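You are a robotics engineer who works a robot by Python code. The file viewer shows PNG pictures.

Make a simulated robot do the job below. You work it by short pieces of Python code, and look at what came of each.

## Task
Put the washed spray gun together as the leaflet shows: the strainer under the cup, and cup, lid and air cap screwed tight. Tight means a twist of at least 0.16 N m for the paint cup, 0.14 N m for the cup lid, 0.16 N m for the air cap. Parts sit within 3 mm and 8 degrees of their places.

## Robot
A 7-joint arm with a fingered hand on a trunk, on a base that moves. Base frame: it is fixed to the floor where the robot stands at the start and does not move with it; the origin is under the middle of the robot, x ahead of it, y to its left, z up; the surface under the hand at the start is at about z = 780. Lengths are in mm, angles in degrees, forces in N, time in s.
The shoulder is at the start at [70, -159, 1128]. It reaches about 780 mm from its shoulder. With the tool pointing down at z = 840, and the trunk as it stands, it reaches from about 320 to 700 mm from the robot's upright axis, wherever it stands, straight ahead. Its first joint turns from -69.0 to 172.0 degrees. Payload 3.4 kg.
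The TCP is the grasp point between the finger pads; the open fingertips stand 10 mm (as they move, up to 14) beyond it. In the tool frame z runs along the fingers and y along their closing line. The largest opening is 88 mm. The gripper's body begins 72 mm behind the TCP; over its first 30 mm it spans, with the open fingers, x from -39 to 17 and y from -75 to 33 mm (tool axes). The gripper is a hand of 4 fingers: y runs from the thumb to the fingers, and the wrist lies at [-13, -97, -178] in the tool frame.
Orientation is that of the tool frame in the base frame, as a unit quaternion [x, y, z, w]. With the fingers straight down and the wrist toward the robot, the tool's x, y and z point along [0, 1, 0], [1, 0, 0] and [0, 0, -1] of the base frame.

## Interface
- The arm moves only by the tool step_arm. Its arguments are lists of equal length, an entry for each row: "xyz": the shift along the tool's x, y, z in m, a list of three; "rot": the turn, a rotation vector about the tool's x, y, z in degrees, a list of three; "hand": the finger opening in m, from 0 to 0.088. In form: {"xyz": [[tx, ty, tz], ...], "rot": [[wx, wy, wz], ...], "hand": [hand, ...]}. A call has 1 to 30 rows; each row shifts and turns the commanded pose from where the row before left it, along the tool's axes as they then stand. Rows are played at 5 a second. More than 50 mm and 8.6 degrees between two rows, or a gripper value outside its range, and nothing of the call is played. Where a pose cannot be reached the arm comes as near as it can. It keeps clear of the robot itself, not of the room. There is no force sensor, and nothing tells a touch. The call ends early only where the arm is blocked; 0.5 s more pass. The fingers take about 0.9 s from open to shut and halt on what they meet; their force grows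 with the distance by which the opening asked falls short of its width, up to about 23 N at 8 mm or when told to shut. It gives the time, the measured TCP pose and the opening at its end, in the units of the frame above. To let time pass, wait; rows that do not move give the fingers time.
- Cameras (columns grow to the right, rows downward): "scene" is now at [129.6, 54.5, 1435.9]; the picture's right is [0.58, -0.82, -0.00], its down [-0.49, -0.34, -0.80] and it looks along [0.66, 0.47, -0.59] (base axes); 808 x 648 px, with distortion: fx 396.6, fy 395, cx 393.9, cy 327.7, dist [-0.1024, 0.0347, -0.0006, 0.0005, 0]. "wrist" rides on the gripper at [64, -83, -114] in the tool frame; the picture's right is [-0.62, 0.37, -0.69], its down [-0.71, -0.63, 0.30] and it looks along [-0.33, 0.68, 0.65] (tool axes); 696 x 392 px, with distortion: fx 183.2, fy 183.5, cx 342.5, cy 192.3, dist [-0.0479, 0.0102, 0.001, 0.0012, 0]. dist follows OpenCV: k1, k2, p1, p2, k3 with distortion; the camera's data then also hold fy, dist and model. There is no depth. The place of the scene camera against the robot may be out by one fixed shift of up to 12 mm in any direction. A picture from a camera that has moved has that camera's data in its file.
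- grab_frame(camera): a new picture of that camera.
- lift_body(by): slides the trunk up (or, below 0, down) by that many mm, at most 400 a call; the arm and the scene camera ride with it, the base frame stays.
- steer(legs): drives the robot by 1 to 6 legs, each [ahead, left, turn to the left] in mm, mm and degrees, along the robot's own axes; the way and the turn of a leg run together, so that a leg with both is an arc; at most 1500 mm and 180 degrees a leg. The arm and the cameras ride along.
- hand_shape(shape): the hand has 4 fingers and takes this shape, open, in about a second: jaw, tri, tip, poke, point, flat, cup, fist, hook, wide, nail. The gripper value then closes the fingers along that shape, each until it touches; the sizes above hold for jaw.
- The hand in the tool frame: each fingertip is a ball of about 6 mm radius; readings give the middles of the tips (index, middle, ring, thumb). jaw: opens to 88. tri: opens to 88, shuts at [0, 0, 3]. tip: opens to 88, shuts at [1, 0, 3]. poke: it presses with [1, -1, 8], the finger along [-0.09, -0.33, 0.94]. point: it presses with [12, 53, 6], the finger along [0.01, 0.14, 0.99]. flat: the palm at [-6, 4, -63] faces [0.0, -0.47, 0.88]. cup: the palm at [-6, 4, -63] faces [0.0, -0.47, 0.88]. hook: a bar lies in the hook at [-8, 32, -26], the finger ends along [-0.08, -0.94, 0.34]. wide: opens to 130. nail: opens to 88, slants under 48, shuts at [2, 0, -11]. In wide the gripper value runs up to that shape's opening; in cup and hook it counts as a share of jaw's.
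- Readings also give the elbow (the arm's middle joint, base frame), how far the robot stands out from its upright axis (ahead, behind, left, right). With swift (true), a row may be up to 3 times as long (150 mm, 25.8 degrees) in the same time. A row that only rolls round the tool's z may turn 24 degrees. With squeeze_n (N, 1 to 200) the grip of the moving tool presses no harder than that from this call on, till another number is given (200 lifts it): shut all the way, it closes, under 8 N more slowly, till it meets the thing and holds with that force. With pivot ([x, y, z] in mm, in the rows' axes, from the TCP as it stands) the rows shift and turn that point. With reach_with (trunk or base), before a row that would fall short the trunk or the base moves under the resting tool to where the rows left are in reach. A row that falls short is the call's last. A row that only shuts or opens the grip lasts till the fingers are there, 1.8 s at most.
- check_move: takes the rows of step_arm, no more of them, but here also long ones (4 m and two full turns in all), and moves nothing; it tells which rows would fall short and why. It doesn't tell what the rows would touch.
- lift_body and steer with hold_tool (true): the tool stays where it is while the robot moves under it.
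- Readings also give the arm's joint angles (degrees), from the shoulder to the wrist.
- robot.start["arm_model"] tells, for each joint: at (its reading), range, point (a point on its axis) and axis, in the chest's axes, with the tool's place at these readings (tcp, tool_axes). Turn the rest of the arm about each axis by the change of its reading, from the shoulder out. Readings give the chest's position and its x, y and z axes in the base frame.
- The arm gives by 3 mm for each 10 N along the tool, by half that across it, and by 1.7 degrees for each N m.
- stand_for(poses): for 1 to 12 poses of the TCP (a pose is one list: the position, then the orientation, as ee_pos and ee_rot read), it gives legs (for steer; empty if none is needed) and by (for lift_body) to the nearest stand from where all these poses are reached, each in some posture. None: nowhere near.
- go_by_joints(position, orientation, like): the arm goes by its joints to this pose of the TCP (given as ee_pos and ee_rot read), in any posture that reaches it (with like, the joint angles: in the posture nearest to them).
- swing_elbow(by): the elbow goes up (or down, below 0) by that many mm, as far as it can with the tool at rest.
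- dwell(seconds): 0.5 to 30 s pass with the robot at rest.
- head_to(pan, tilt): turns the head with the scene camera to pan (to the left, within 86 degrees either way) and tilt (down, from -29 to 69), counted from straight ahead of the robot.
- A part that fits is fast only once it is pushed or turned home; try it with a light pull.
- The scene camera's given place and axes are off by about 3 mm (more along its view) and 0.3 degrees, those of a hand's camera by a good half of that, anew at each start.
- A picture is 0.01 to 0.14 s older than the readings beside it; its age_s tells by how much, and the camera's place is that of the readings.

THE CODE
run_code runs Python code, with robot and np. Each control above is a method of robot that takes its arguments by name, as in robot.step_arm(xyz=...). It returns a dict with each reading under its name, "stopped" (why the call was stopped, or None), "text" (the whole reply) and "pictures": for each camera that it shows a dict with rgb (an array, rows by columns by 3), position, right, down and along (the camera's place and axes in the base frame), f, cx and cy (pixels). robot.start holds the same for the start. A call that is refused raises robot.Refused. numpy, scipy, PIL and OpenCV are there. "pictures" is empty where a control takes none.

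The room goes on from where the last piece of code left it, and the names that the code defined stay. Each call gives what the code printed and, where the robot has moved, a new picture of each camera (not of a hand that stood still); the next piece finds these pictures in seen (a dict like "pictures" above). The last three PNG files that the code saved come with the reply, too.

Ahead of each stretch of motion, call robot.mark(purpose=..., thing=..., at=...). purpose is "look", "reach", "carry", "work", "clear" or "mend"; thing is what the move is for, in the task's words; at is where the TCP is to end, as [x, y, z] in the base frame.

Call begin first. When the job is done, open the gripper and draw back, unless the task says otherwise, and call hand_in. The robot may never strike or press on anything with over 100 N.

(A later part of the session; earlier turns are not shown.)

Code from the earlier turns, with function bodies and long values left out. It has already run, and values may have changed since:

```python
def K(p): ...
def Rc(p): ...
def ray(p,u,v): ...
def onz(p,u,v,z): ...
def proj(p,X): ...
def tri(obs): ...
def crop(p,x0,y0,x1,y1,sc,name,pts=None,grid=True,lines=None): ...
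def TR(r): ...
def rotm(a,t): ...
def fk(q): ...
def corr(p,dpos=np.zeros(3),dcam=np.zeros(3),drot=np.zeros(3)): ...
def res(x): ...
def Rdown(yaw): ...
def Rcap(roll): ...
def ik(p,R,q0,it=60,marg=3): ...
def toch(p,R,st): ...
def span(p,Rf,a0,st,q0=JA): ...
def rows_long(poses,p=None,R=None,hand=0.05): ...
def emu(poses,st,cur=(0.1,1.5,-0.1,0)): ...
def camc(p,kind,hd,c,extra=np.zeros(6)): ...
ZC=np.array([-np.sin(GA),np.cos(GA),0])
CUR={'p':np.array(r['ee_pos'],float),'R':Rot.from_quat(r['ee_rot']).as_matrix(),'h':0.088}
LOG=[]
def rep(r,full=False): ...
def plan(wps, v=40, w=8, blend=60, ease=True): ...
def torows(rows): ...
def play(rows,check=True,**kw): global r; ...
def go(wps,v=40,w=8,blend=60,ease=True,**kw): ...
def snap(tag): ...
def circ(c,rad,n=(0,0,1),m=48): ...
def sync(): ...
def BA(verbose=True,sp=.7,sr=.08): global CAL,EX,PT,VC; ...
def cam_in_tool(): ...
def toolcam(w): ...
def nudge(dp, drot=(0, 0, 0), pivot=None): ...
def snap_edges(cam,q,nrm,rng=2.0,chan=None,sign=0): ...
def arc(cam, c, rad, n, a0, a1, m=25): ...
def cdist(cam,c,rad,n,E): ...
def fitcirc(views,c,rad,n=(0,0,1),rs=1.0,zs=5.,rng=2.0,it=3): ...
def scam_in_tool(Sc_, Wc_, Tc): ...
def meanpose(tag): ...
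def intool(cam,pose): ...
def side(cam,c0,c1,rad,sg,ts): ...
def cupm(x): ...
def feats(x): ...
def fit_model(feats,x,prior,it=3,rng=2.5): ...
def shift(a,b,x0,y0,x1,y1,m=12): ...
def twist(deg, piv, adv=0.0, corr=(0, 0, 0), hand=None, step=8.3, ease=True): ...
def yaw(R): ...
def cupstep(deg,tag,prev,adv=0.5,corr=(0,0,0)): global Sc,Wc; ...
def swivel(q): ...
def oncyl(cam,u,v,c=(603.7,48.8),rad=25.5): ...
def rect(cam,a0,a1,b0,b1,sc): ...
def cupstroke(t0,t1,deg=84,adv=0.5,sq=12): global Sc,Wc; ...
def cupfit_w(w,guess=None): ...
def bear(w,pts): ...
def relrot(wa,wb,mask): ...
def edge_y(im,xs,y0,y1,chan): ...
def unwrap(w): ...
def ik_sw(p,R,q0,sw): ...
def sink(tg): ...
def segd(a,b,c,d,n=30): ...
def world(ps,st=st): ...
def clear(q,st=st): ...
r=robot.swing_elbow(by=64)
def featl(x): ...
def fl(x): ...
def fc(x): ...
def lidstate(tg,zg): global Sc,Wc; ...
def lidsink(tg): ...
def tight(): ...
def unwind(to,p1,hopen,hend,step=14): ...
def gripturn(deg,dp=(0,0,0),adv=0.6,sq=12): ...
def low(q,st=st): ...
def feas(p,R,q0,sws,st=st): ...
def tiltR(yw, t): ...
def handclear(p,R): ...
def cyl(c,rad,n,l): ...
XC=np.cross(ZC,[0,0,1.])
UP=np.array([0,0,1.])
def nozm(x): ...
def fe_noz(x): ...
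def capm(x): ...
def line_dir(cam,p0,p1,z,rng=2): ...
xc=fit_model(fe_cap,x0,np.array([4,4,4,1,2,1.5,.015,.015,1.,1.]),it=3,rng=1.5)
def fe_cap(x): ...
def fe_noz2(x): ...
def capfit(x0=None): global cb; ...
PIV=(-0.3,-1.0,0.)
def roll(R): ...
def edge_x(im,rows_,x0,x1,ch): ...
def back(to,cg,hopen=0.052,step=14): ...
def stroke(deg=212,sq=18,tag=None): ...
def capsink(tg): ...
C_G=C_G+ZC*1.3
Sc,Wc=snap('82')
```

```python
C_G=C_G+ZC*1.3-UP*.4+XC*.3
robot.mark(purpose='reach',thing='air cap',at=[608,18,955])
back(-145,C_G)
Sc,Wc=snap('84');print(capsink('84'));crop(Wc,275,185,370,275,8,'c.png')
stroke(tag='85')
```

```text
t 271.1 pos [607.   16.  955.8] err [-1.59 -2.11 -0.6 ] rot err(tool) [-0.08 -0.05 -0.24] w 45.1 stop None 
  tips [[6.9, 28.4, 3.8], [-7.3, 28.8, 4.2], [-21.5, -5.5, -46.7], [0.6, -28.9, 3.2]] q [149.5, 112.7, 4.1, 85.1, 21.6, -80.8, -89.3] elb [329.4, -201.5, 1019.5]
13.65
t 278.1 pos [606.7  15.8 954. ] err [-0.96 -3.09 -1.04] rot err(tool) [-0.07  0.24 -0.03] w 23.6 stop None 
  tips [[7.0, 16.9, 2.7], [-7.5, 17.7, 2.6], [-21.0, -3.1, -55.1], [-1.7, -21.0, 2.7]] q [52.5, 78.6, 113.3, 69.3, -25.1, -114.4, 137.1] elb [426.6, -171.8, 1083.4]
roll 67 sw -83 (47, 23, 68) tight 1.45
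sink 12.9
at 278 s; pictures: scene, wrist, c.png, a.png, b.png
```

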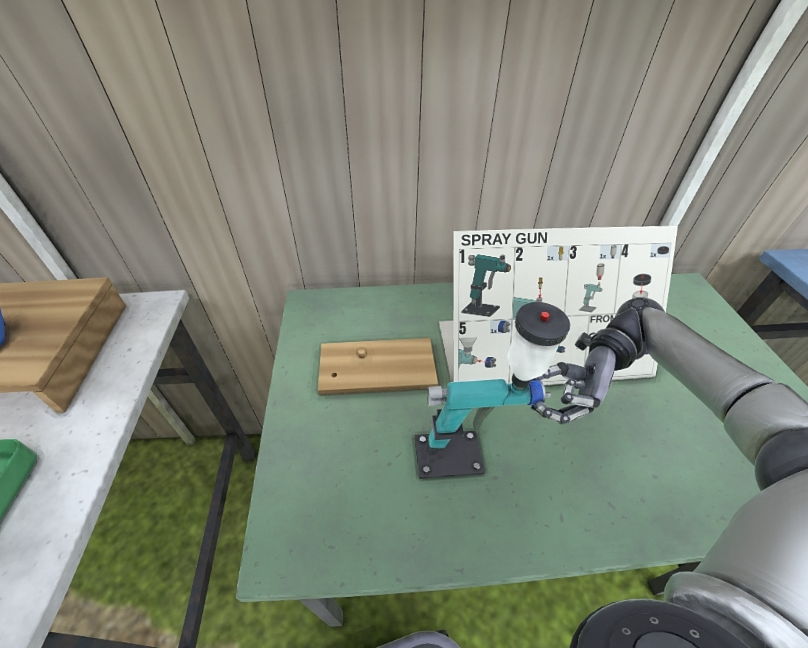

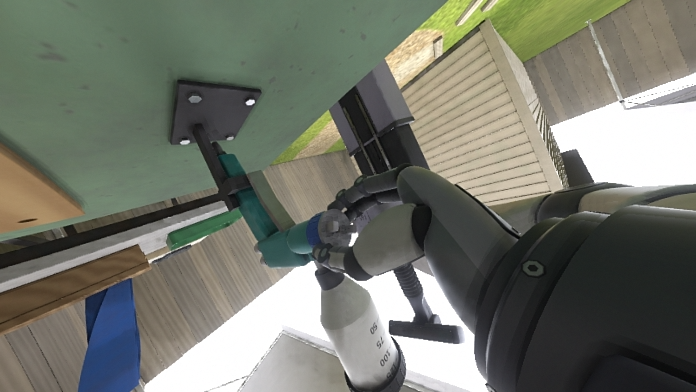

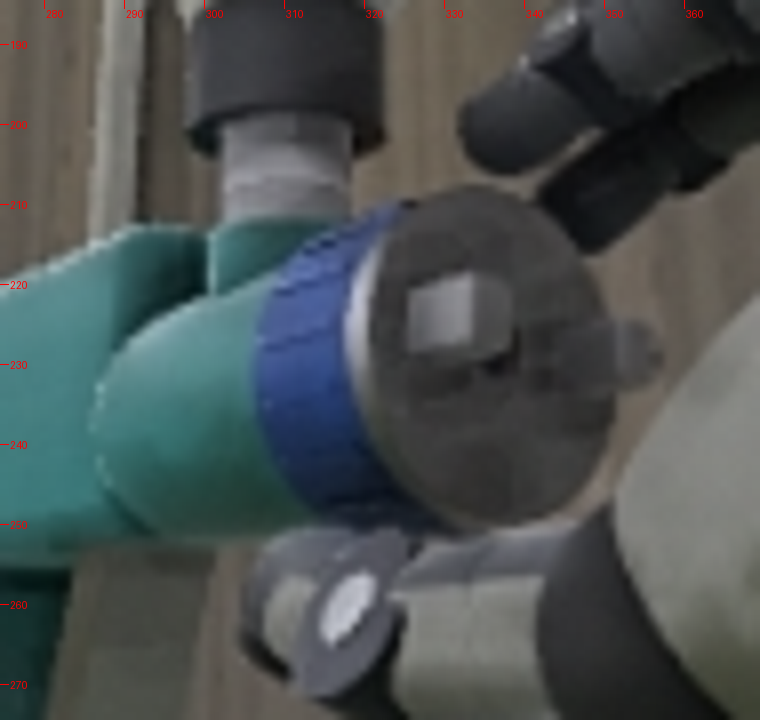

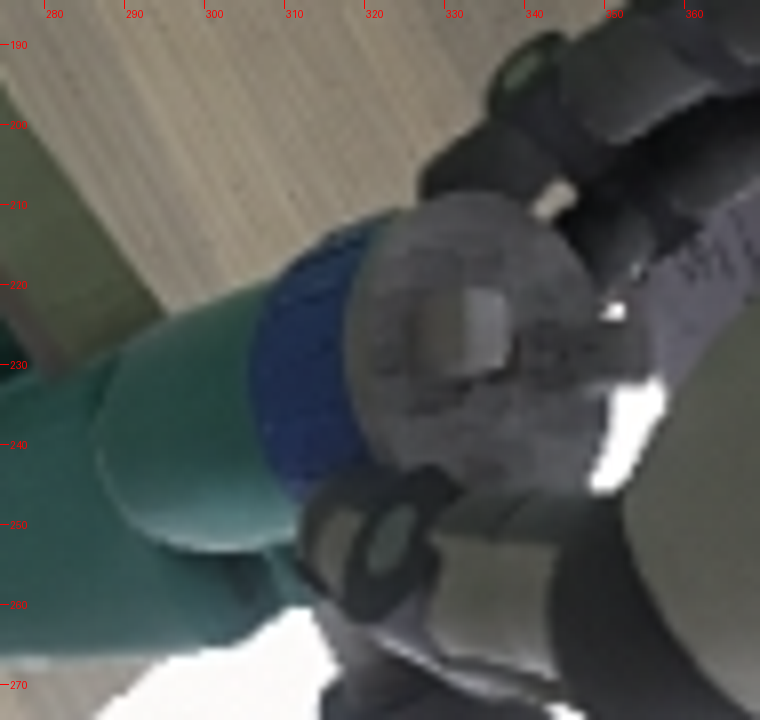

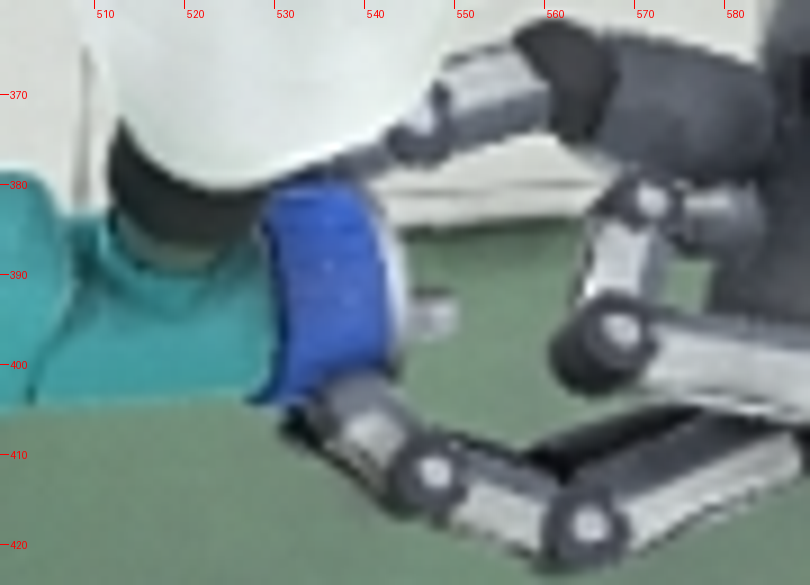

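```python
C_G=C_G+ZC*1.1-UP*.2+XC*.3
robot.mark(purpose='reach',thing='air cap',at=[608,19,955])
back(-145,C_G)
Sc,Wc=snap('86');print(capsink('86'));crop(Wc,275,185,370,275,8,'c.png')
stroke(tag='87')
```

```text
t 283.0 pos [606.5  15.3 955.1] err [-2.26 -3.94 -1.1 ] rot err(tool) [-0.27 -0.16 -0.4 ] w 45.0 stop None 
  tips [[7.0, 28.7, 3.1], [-8.0, 27.8, 3.3], [-21.4, -6.7, -47.3], [0.3, -30.1, 1.7]] q [149.6, 106.7, -2.3, 84.9, 29.0, -83.3, -94.8] elb [348.8, -206.8, 1036.6]
12.93
t 290.0 pos [601.6  11.  952.4] err [-6.23 -9.02 -2.44] rot err(tool) [-0.61  0.58  0.22] w 4.8 stop None 
  tips [[9.2, 10.1, 4.0], [-4.5, 11.9, 4.1], [-20.4, -3.6, -55.6], [-8.2, 9.3, -7.4]] q [49.8, 79.0, 116.2, 69.9, -26.0, -114.8, 137.7] elb [424.6, -174.9, 1079.4]
roll 67 sw -83 (49, 25, 71) tight 10.55
sink 12.66
at 290 s; pictures: scene, wrist, c.png, a.png, b.png
```

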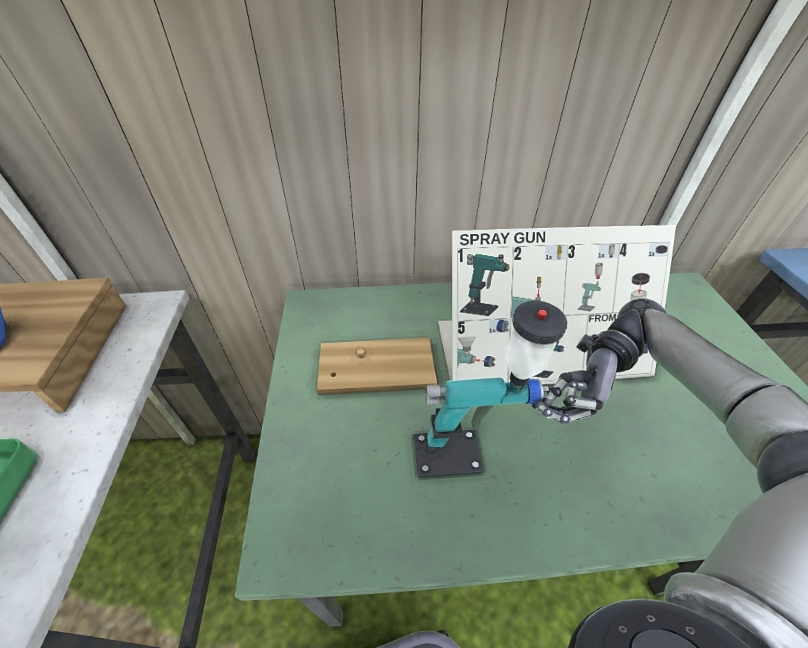

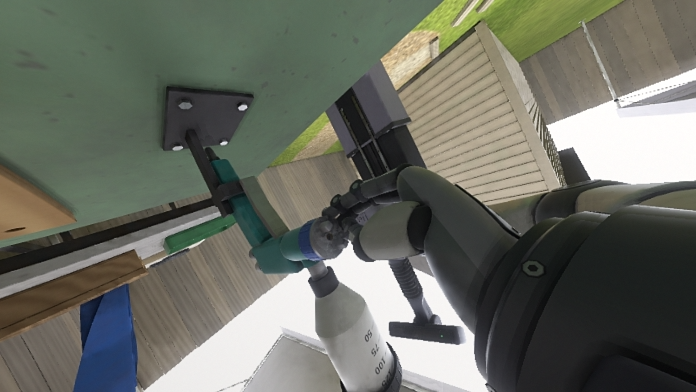

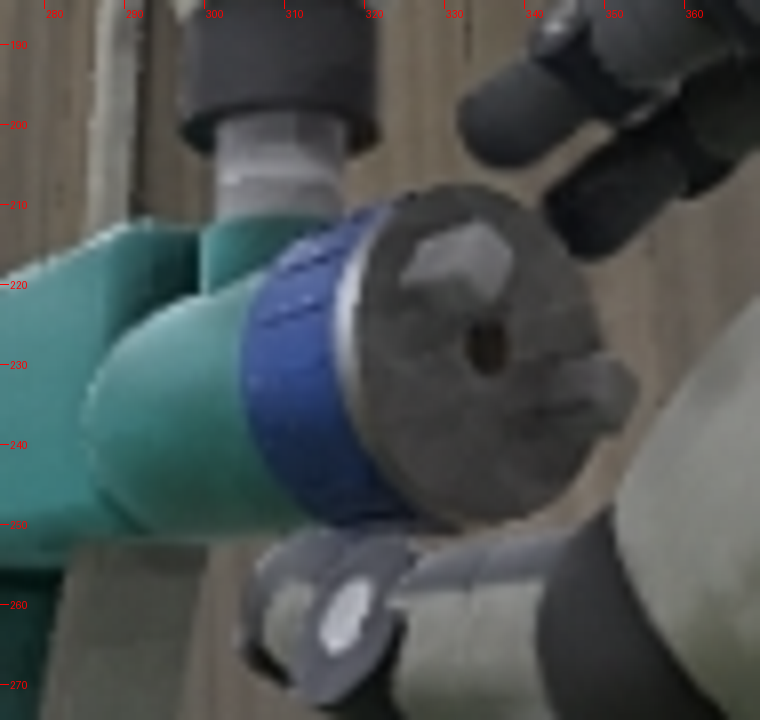

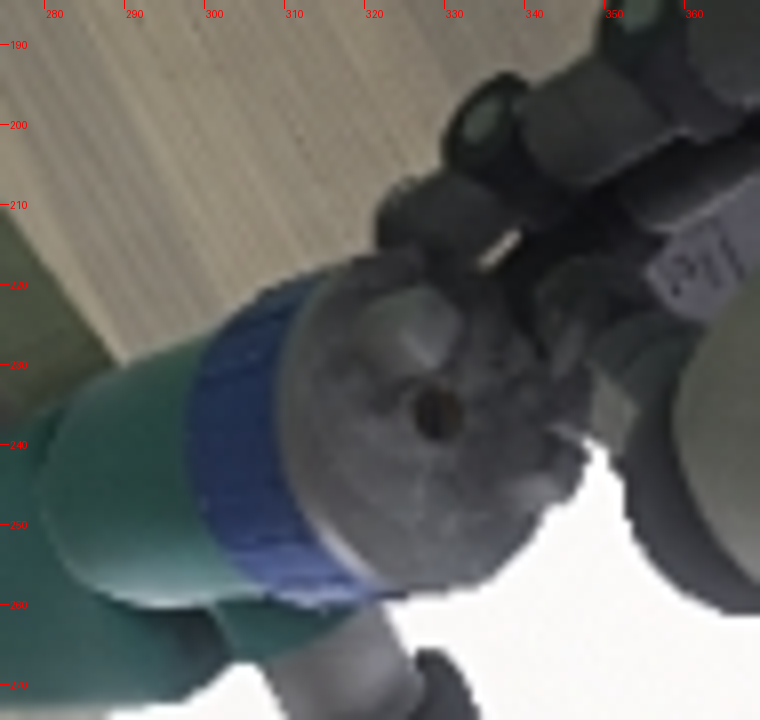

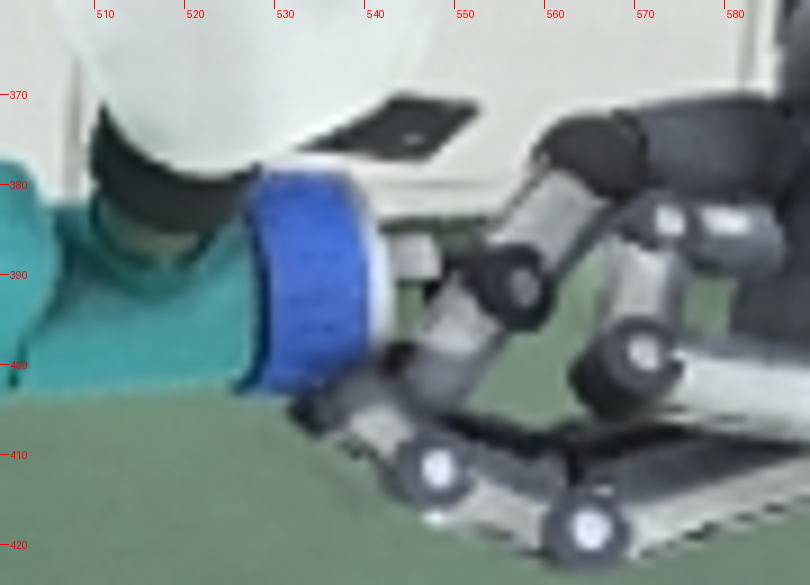

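```python
for c,rr in LOG[-14:]:
    print(rr['t'],round(roll(c['R'])),np.round(c['p'],1),rr['ee_pos'],rr['robot x, y, heading'],rr['chest position'],rr['chest axes'][0],rr['chest axes'][2])
print(r['text'])
for tg,uv in (('78',(337.0,226.8)),('86',(335.0,227.5)),('87',(328.8,235.8))):
    T=toolcam(globals()['W'+tg]);print(tg,[onz(T,*uv,z).round(1) for z in (-9,-6,-3,0)])
Sc,Wc=camc(S87,'s',21.3,CAL),camc(W87,'w',0,CAL)
crop(Wc,290,195,380,275,11,'a.png');crop(Sc,515,365,585,425,14,'b.png')
```

```text
222.9 -145 [608.6  15.3 957. ] [608.0, 15.0, 955.0] [138.5, 170.4, 21.3] [141.0, 170.1, 1124.3] [0.9309, 0.3654, 0.0003] [0.0005, -0.002, 1.0]
226.4 -45 [609.   17.  955.5] [607.9, 16.5, 953.4] [138.5, 170.4, 21.3] [140.7, 169.6, 1124.3] [0.9308, 0.3654, 0.0007] [0.0002, -0.0025, 1.0]
229.8 67 [607.4  18.3 955.9] [605.3, 15.6, 955.1] [138.5, 170.4, 21.3] [141.2, 169.7, 1126.6] [0.9308, 0.3654, 0.0004] [0.0005, -0.0024, 1.0]
230.8 67 [608.   12.9 955.9] [606.0, 15.7, 954.9] [138.5, 170.5, 21.4] [140.0, 170.7, 1126.7] [0.9307, 0.3657, 0.0003] [0.0, -0.0009, 1.0]
235.7 -145 [608.7  14.6 956.8] [608.9, 15.1, 955.3] [138.5, 170.4, 21.3] [141.9, 170.1, 1127.3] [0.9308, 0.3655, 0.0001] [0.0006, -0.0017, 1.0]
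242.4 67 [607.8  15.4 955.4] [606.1, 16.6, 954.5] [138.5, 170.4, 21.3] [141.3, 170.5, 1122.4] [0.9308, 0.3654, 0.0] [0.0006, -0.0014, 1.0]
247.3 -145 [608.6  15.5 956.8] [608.3, 14.3, 955.0] [138.5, 170.4, 21.3] [141.2, 169.7, 1124.6] [0.9308, 0.3655, 0.0] [0.0006, -0.0018, 1.0]
254.2 67 [607.7  16.3 955.4] [606.4, 16.1, 956.6] [138.5, 170.4, 21.3] [141.2, 170.4, 1123.7] [0.9308, 0.3654, 0.0002] [0.0004, -0.0017, 1.0]
259.1 -145 [608.4  16.8 956.8] [607.7, 15.6, 955.1] [138.5, 170.4, 21.3] [141.0, 170.0, 1124.5] [0.9308, 0.3655, 0.0001] [0.0006, -0.0018, 1.0]
266.1 67 [607.5  17.6 955.4] [606.7, 15.8, 954.9] [138.5, 170.4, 21.3] [140.3, 171.7, 1121.7] [0.9308, 0.3655, -0.0005] [0.001, -0.0012, 1.0]
271.1 -145 [608.6  18.1 956.4] [607.0, 16.0, 955.8] [138.5, 170.4, 21.3] [142.0, 171.1, 1122.4] [0.9308, 0.3655, 0.0002] [0.0005, -0.0018, 1.0]
278.1 67 [607.7  18.9 955. ] [606.7, 15.8, 954.0] [138.5, 170.4, 21.3] [141.7, 170.2, 1122.8] [0.9308, 0.3654, -0.0002] [0.0007, -0.0012, 1.0]
283.0 -145 [608.8  19.2 956.2] [606.5, 15.3, 955.1] [138.5, 170.4, 21.3] [141.3, 169.3, 1122.0] [0.9308, 0.3654, 0.0001] [0.0006, -0.0018, 1.0]
290.0 67 [607.8  20.  954.8] [601.6, 11.0, 952.4] [138.5, 170.4, 21.3] [138.4, 168.8, 1122.2] [0.9308, 0.3654, 0.0028] [-0.0015, -0.0037, 1.0]
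t: 290.0
ee_pos: [601.6, 11.0, 952.4]
ee_rot: [0.616, -0.357, -0.424, -0.56]
gripper_width: 4.8
shape: tri
fingertips: [[9.2, 10.1, 4.0], [-4.5, 11.9, 4.1], [-20.4, -3.6, -55.6], [-8.2, 9.3, -7.4]]
joint angles: [49.8, 79.0, 116.2, 69.9, -26.0, -114.8, 137.7]
elbow: [424.6, -174.9, 1079.4]
joints allow a turn about the tool's z of: [0.0, -240.0]
trunk travel left (down, up): [-747.0, 93.0]
robot x, y, heading: [138.5, 170.4, 21.3]
stands out: [468.0, 258.0, 264.0, 563.0]
chest position: [138.4, 168.8, 1122.2]
chest axes: [[0.9308, 0.3654, 0.0028], [-0.3654, 0.9308, 0.0029], [-0.0015, -0.0037, 1.0]]
head pan, tilt: [-18.9, 46.0]
78 [array([ 0.5, -1.3, -9. ]), array([-1.4,  0.9, -6. ]), array([-3.2,  3.2, -3. ]), array([-5. ,  5.4,  0. ])]
86 [array([ 1.8, -3.2, -9. ]), array([ 0., -1., -6.]), array([-1.8,  1.2, -3. ]), array([-3.5,  3.4, -0. ])]
87 [array([  3.2, -12.5,  -9. ]), array([  1.5, -10.6,  -6. ]), array([-0.2, -8.6, -3. ]), array([-2. , -6.7, -0. ])]
at 290 s; pictures: a.png, b.png
```

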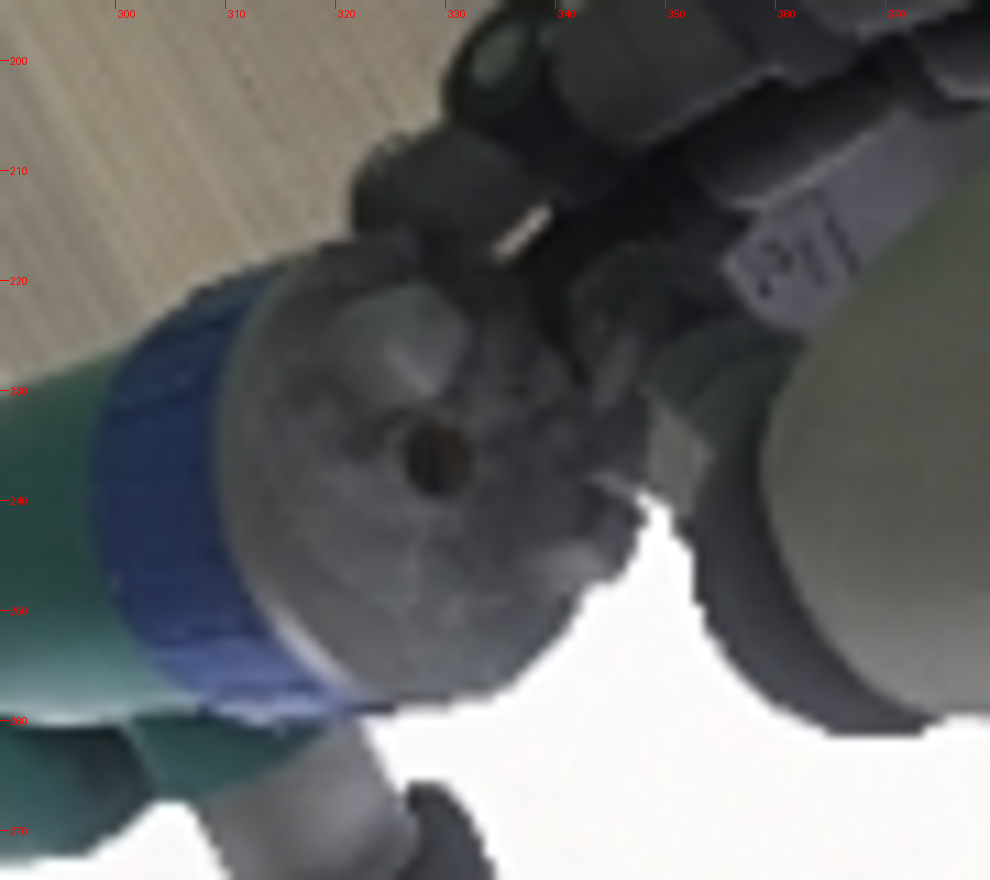

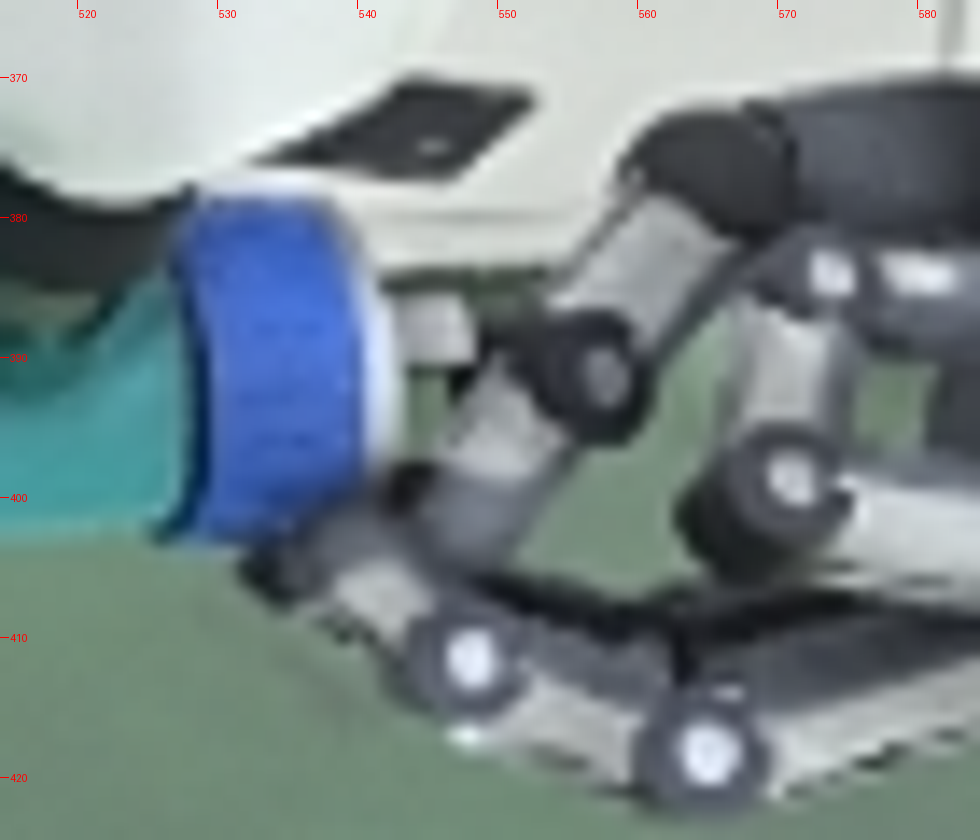

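```python
robot.mark(purpose='mend',thing='air cap',at=[603,-2,953])
p1=CUR['p']+np.array([-4,-7,-1.])-ZC*3;p2=p1-ZC*12
rows=[(CUR['p']+(p1-CUR['p'])*.5,Rcap(67),0.),(p1,Rcap(67),0.),(p1-ZC*6,Rcap(66),0.),(p2,Rcap(64),0.),(p2,Rcap(60),0.052)]
play(rows)
Sc,Wc=snap('88');print(capsink('88'))
crop(Wc,270,195,370,275,10,'a.png');crop(Sc,515,365,585,425,14,'b.png')
```

```text
t 291.6 pos [605.1  -7.8 952.6] err [-0.48 -5.92 -1.24] rot err(tool) [ 0.14 -0.12 -0.16] w 42.1 stop None 
  tips [[7.0, 30.0, 3.0], [-7.3, 31.0, 3.4], [-20.7, -6.6, -46.6], [0.8, -31.5, 2.9]] q [63.1, 82.3, 99.9, 69.2, -25.6, -113.3, 126.9] elb [421.6, -181.1, 1099.3]
12.78
at 292 s; pictures: scene, wrist, a.png, b.png
```

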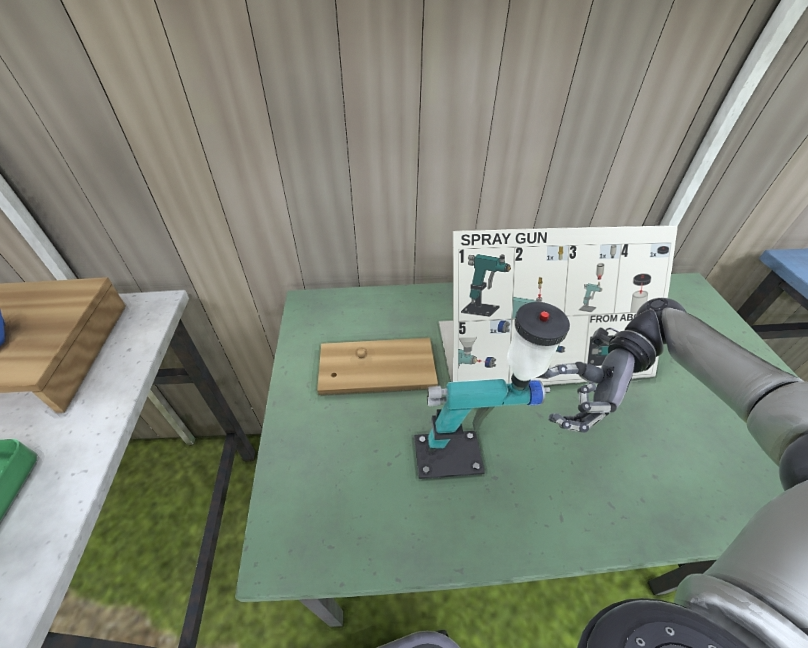

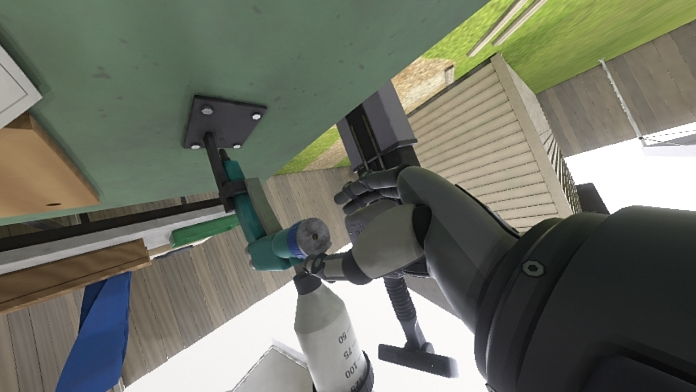

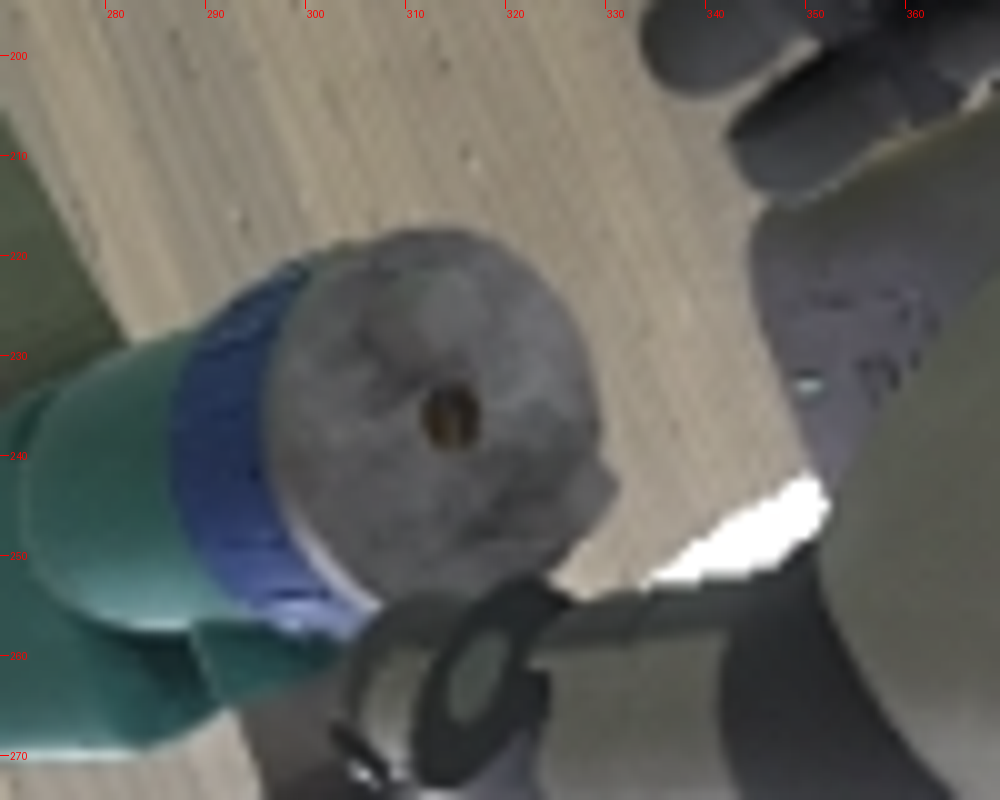

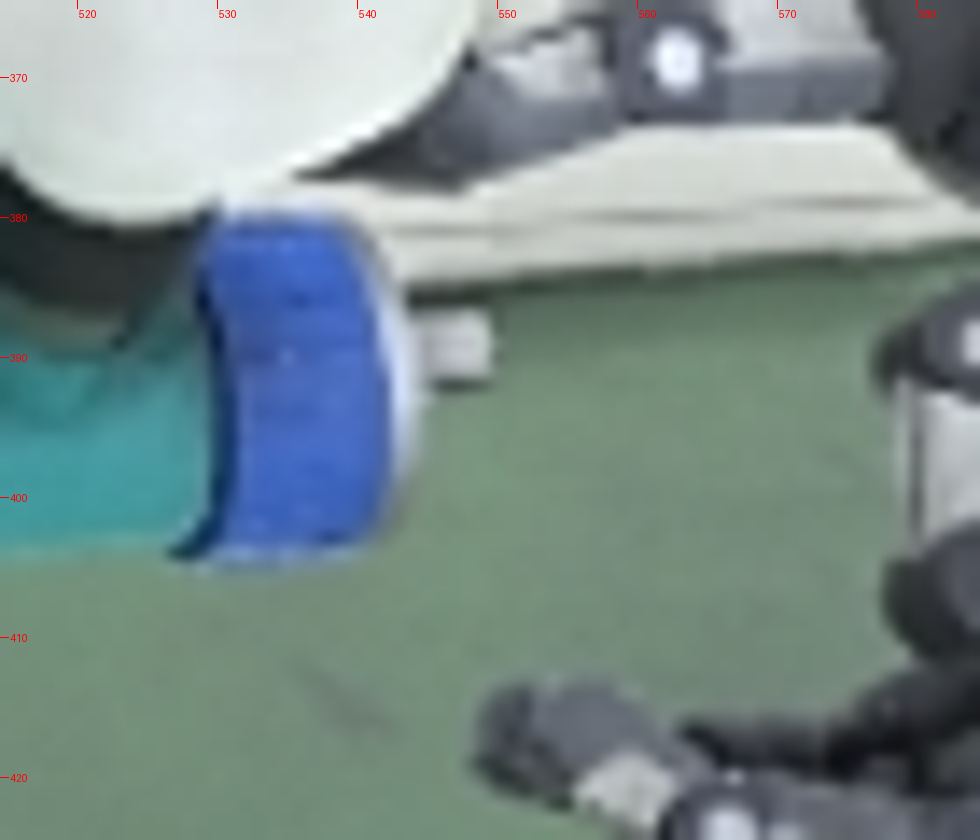

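```python
pm,Rm_=meanpose('88');print(pm)
cb=np.array([606.3,30.,954.5])
def fe_cap3(x):
    c,n=capm(x);rc,lc,ri=x[3:6];c1=c-n*lc;c2=c-n*x[8]
    return [('c',Wc,c,rc,140,230),('c',Wc,c1,rc,150,205),('c',Wc,c2,x[9],-110,-10),('c',Wc,c2,3.0,0,360),
            ('c',Sc,c1,rc,-35,50),('c',Sc,c2,x[9],10,55),('s',Sc,c,c1,rc,1,np.linspace(.1,.8,6)),('s',Sc,c,c1,rc,-1,np.linspace(.1,.8,6))],n
h=ray(Wc,314.2,235.7);t=((np.array([608,11,955])-h[0])@ZC)/(h[1]@ZC);face=h[0]+h[1]*t;print('face by ray',face)
cb=face+ZC*18.8
x0=xc.copy();x0[:3]=0;x0[6:8]=0
xf=fit_model(fe_cap3,x0,np.array([3,3,3,.1,.2,.1,.02,.02,.2,.1]),it=4,rng=1.8);cc,nc=capm(xf);face=cc-nc*xf[8];print(xf,cc,nc,'face',face,'in tool',Rm_.T@(face-pm))
L=cyl(cc,xf[3],nc,-xf[4])+[circ(face,xf[9],nc)]
crop(Wc,270,195,370,275,10,'a.png',lines=L);crop(Sc,515,365,585,425,14,'b.png',lines=L)
```

```text
[605.21  -7.59 952.25]
face by ray [608.28  11.03 954.07]
rms 0.5434978020753314 sd [0.43 0.25 0.57 0.18 0.3  0.1  0.01 0.01 0.24 0.17]
[ 1.19  0.67 -1.37 16.98 15.26 16.79  0.04 -0.   18.6  16.94] [607.42  28.48 954.74] [-0.07  1.    0.  ] face [608.78   9.93 954.7 ] in tool [ 0.73 -6.02 17.  ]
at 292 s; pictures: a.png, b.png
```

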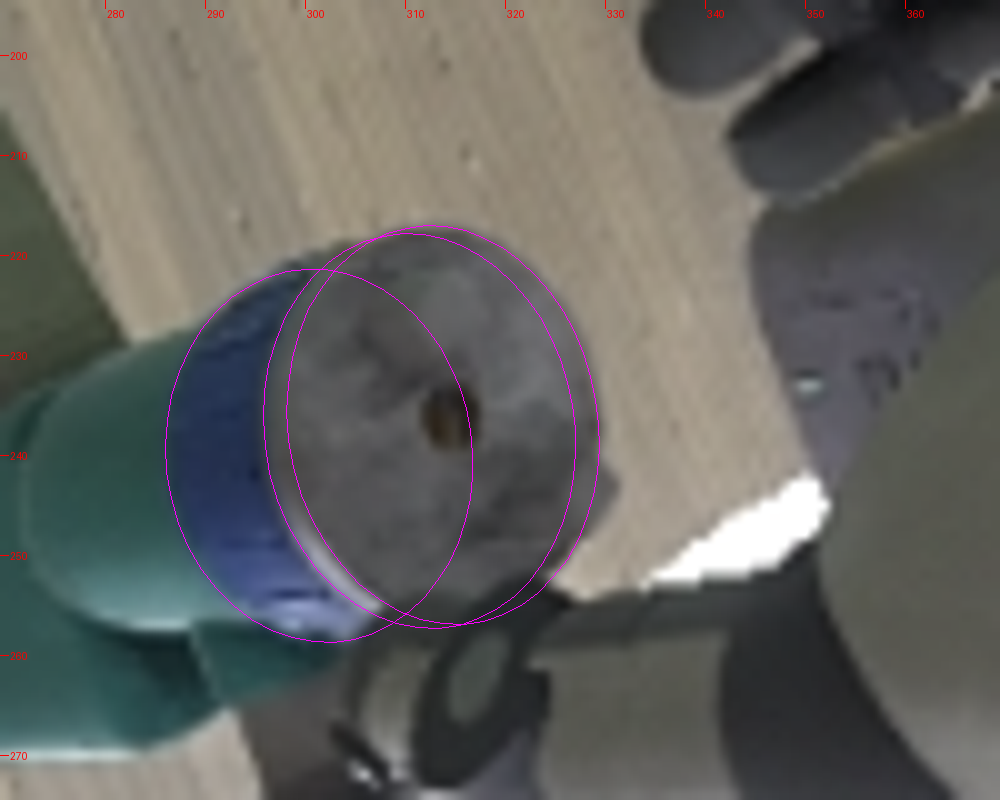

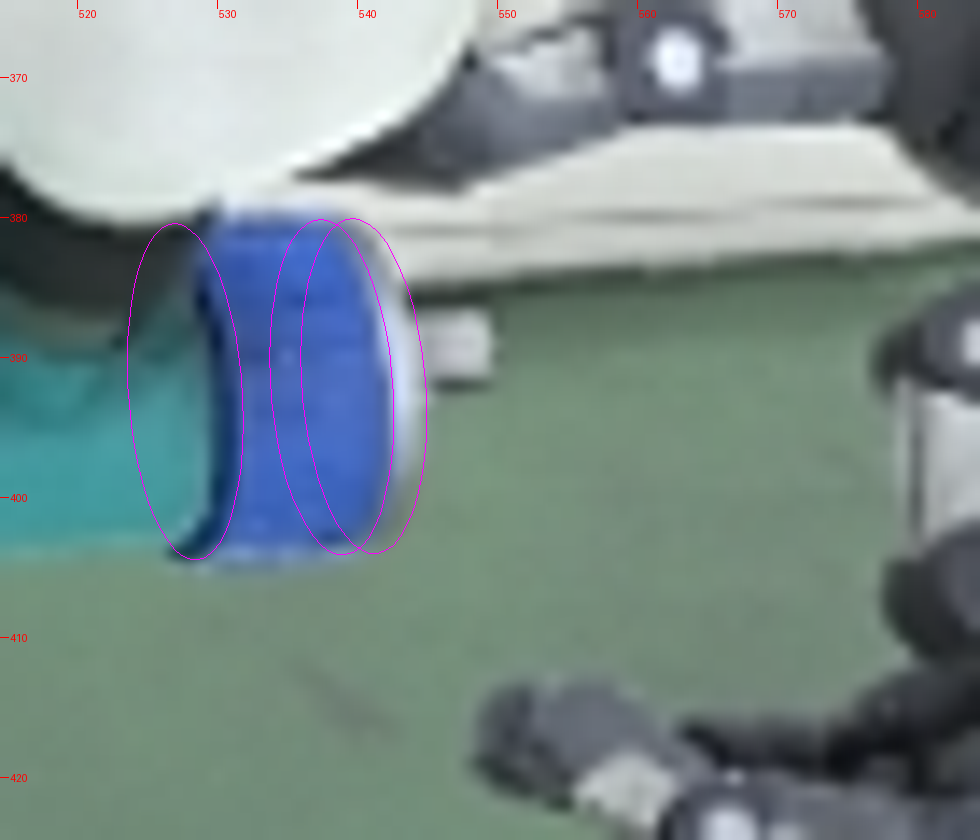

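```python
face_c=CUR['p']+CUR['R']@[0.5,-5.7,17.5]
R1=Rcap(5);p2=face_c-R1@[-.2,-1,-9.5];p1=p2-ZC*16
robot.mark(purpose='mend',thing='air cap',at=[607,19,955])
go([(p1,Rcap(25),0.052),(p2,R1,0.047)],v=10,w=8,blend=6)
Sc,Wc=snap('89');T=toolcam(W89)
crop(Wc,275,185,370,275,10,'a.png',lines=[circ(meanpose('89')[0]+CUR['R']@[-.2,-1,-9.5],16.7,CUR['R'][:,2])]);crop(Sc,515,365,585,425,14,'b.png')
```

```text
t 293.9 pos [606.6  20.1 955. ] err [-1.09 -5.46 -0.25] rot err(tool) [ 0.12 -0.2  -0.05] w 46.4 stop None 
  tips [[7.2, 28.1, 3.2], [-6.8, 29.2, 2.9], [-21.0, -6.2, -46.5], [-0.4, -29.4, 1.5]] q [67.3, 100.5, 96.4, 97.9, -32.5, -73.9, 87.5] elb [345.8, -216.6, 1135.1]
at 294 s; pictures: scene, wrist, a.png, b.png
```

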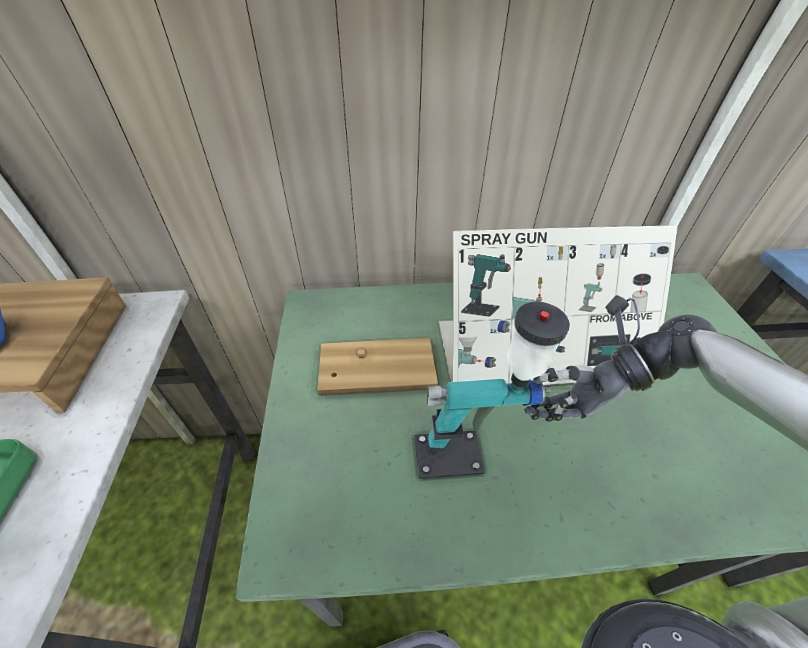

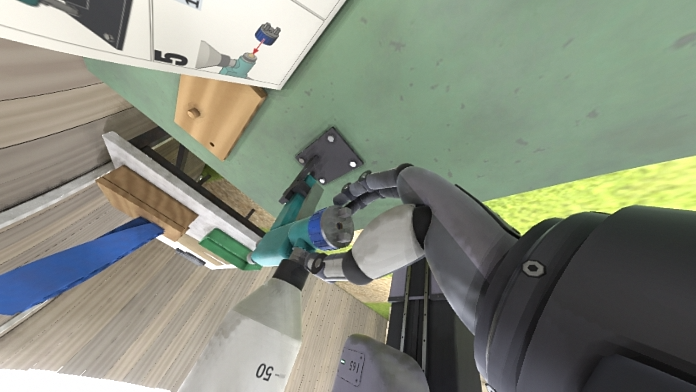

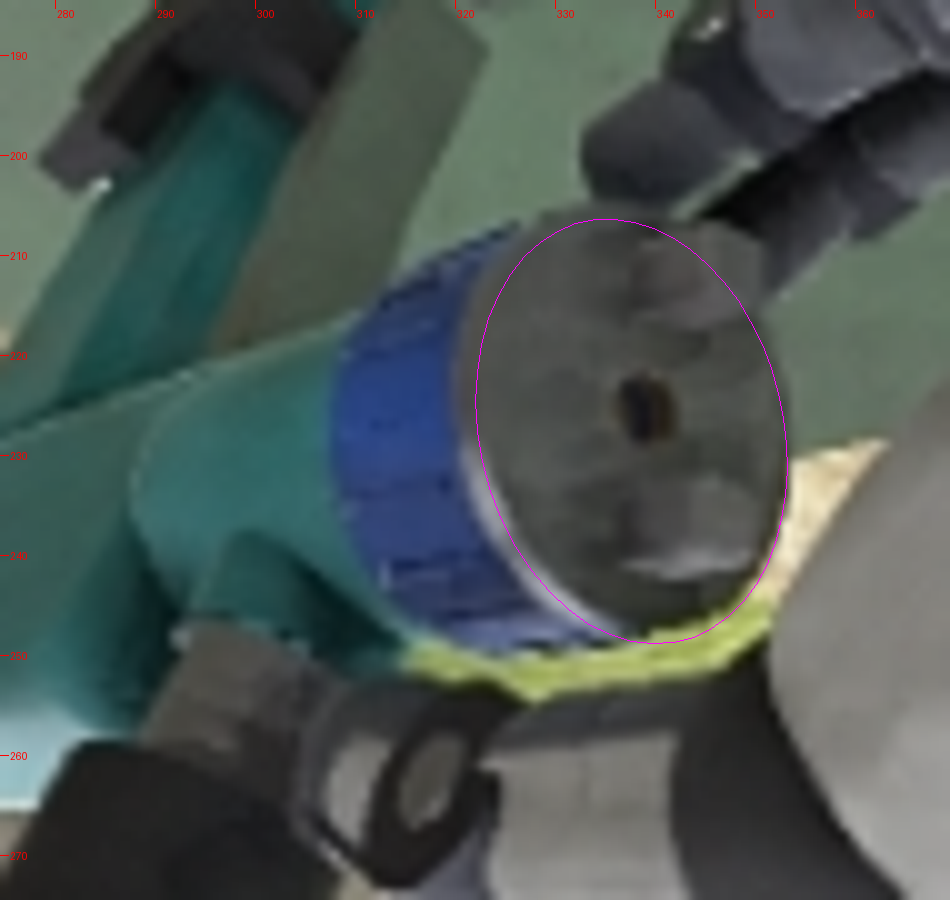

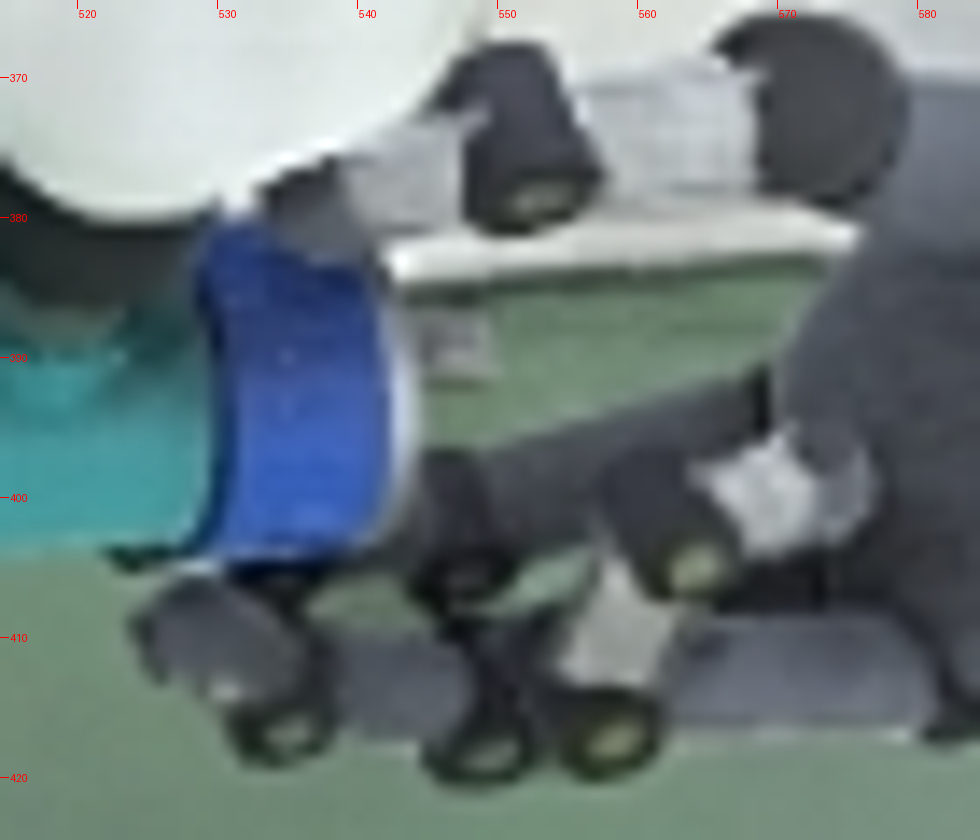

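```python
T=toolcam(W89);print([onz(T,338.8,225.1,z).round(1) for z in (-9,-10,-11)])
robot.mark(purpose='work',thing='air cap',at=[607,20,954])
C0=dict(CUR);p1=CUR['p']+CUR['R']@[.5,1.1,0];CUR['p']=p1
rows=[(p1,CUR['R'],0.)]+twist(25,PIV,adv=0,hand=0.,step=5);CUR.update(C0)
play(rows,squeeze_n=18);print(tight())
Sc,Wc=snap('90');print(capsink('90'))
crop(Wc,275,185,370,275,10,'a.png');crop(Sc,515,365,585,425,14,'b.png')
```

```text
[array([-0.3,  1.1, -9. ]), array([  0.3,   0.3, -10. ]), array([  0.9,  -0.5, -11. ])]
t 295.9 pos [607.4  21.6 954.8] err [-0.24 -3.95  0.69] rot err(tool) [-0.09  0.02 -0.78] w 23.1 stop None 
  tips [[8.0, 17.9, 3.7], [-7.8, 18.6, 2.8], [-21.0, -6.1, -51.4], [-4.5, -21.0, 1.7]] q [67.6, 91.9, 97.8, 87.6, -31.8, -90.6, 107.6] elb [382.5, -204.2, 1120.4]
4.6
12.77
at 296 s; pictures: scene, wrist, a.png, b.png
```

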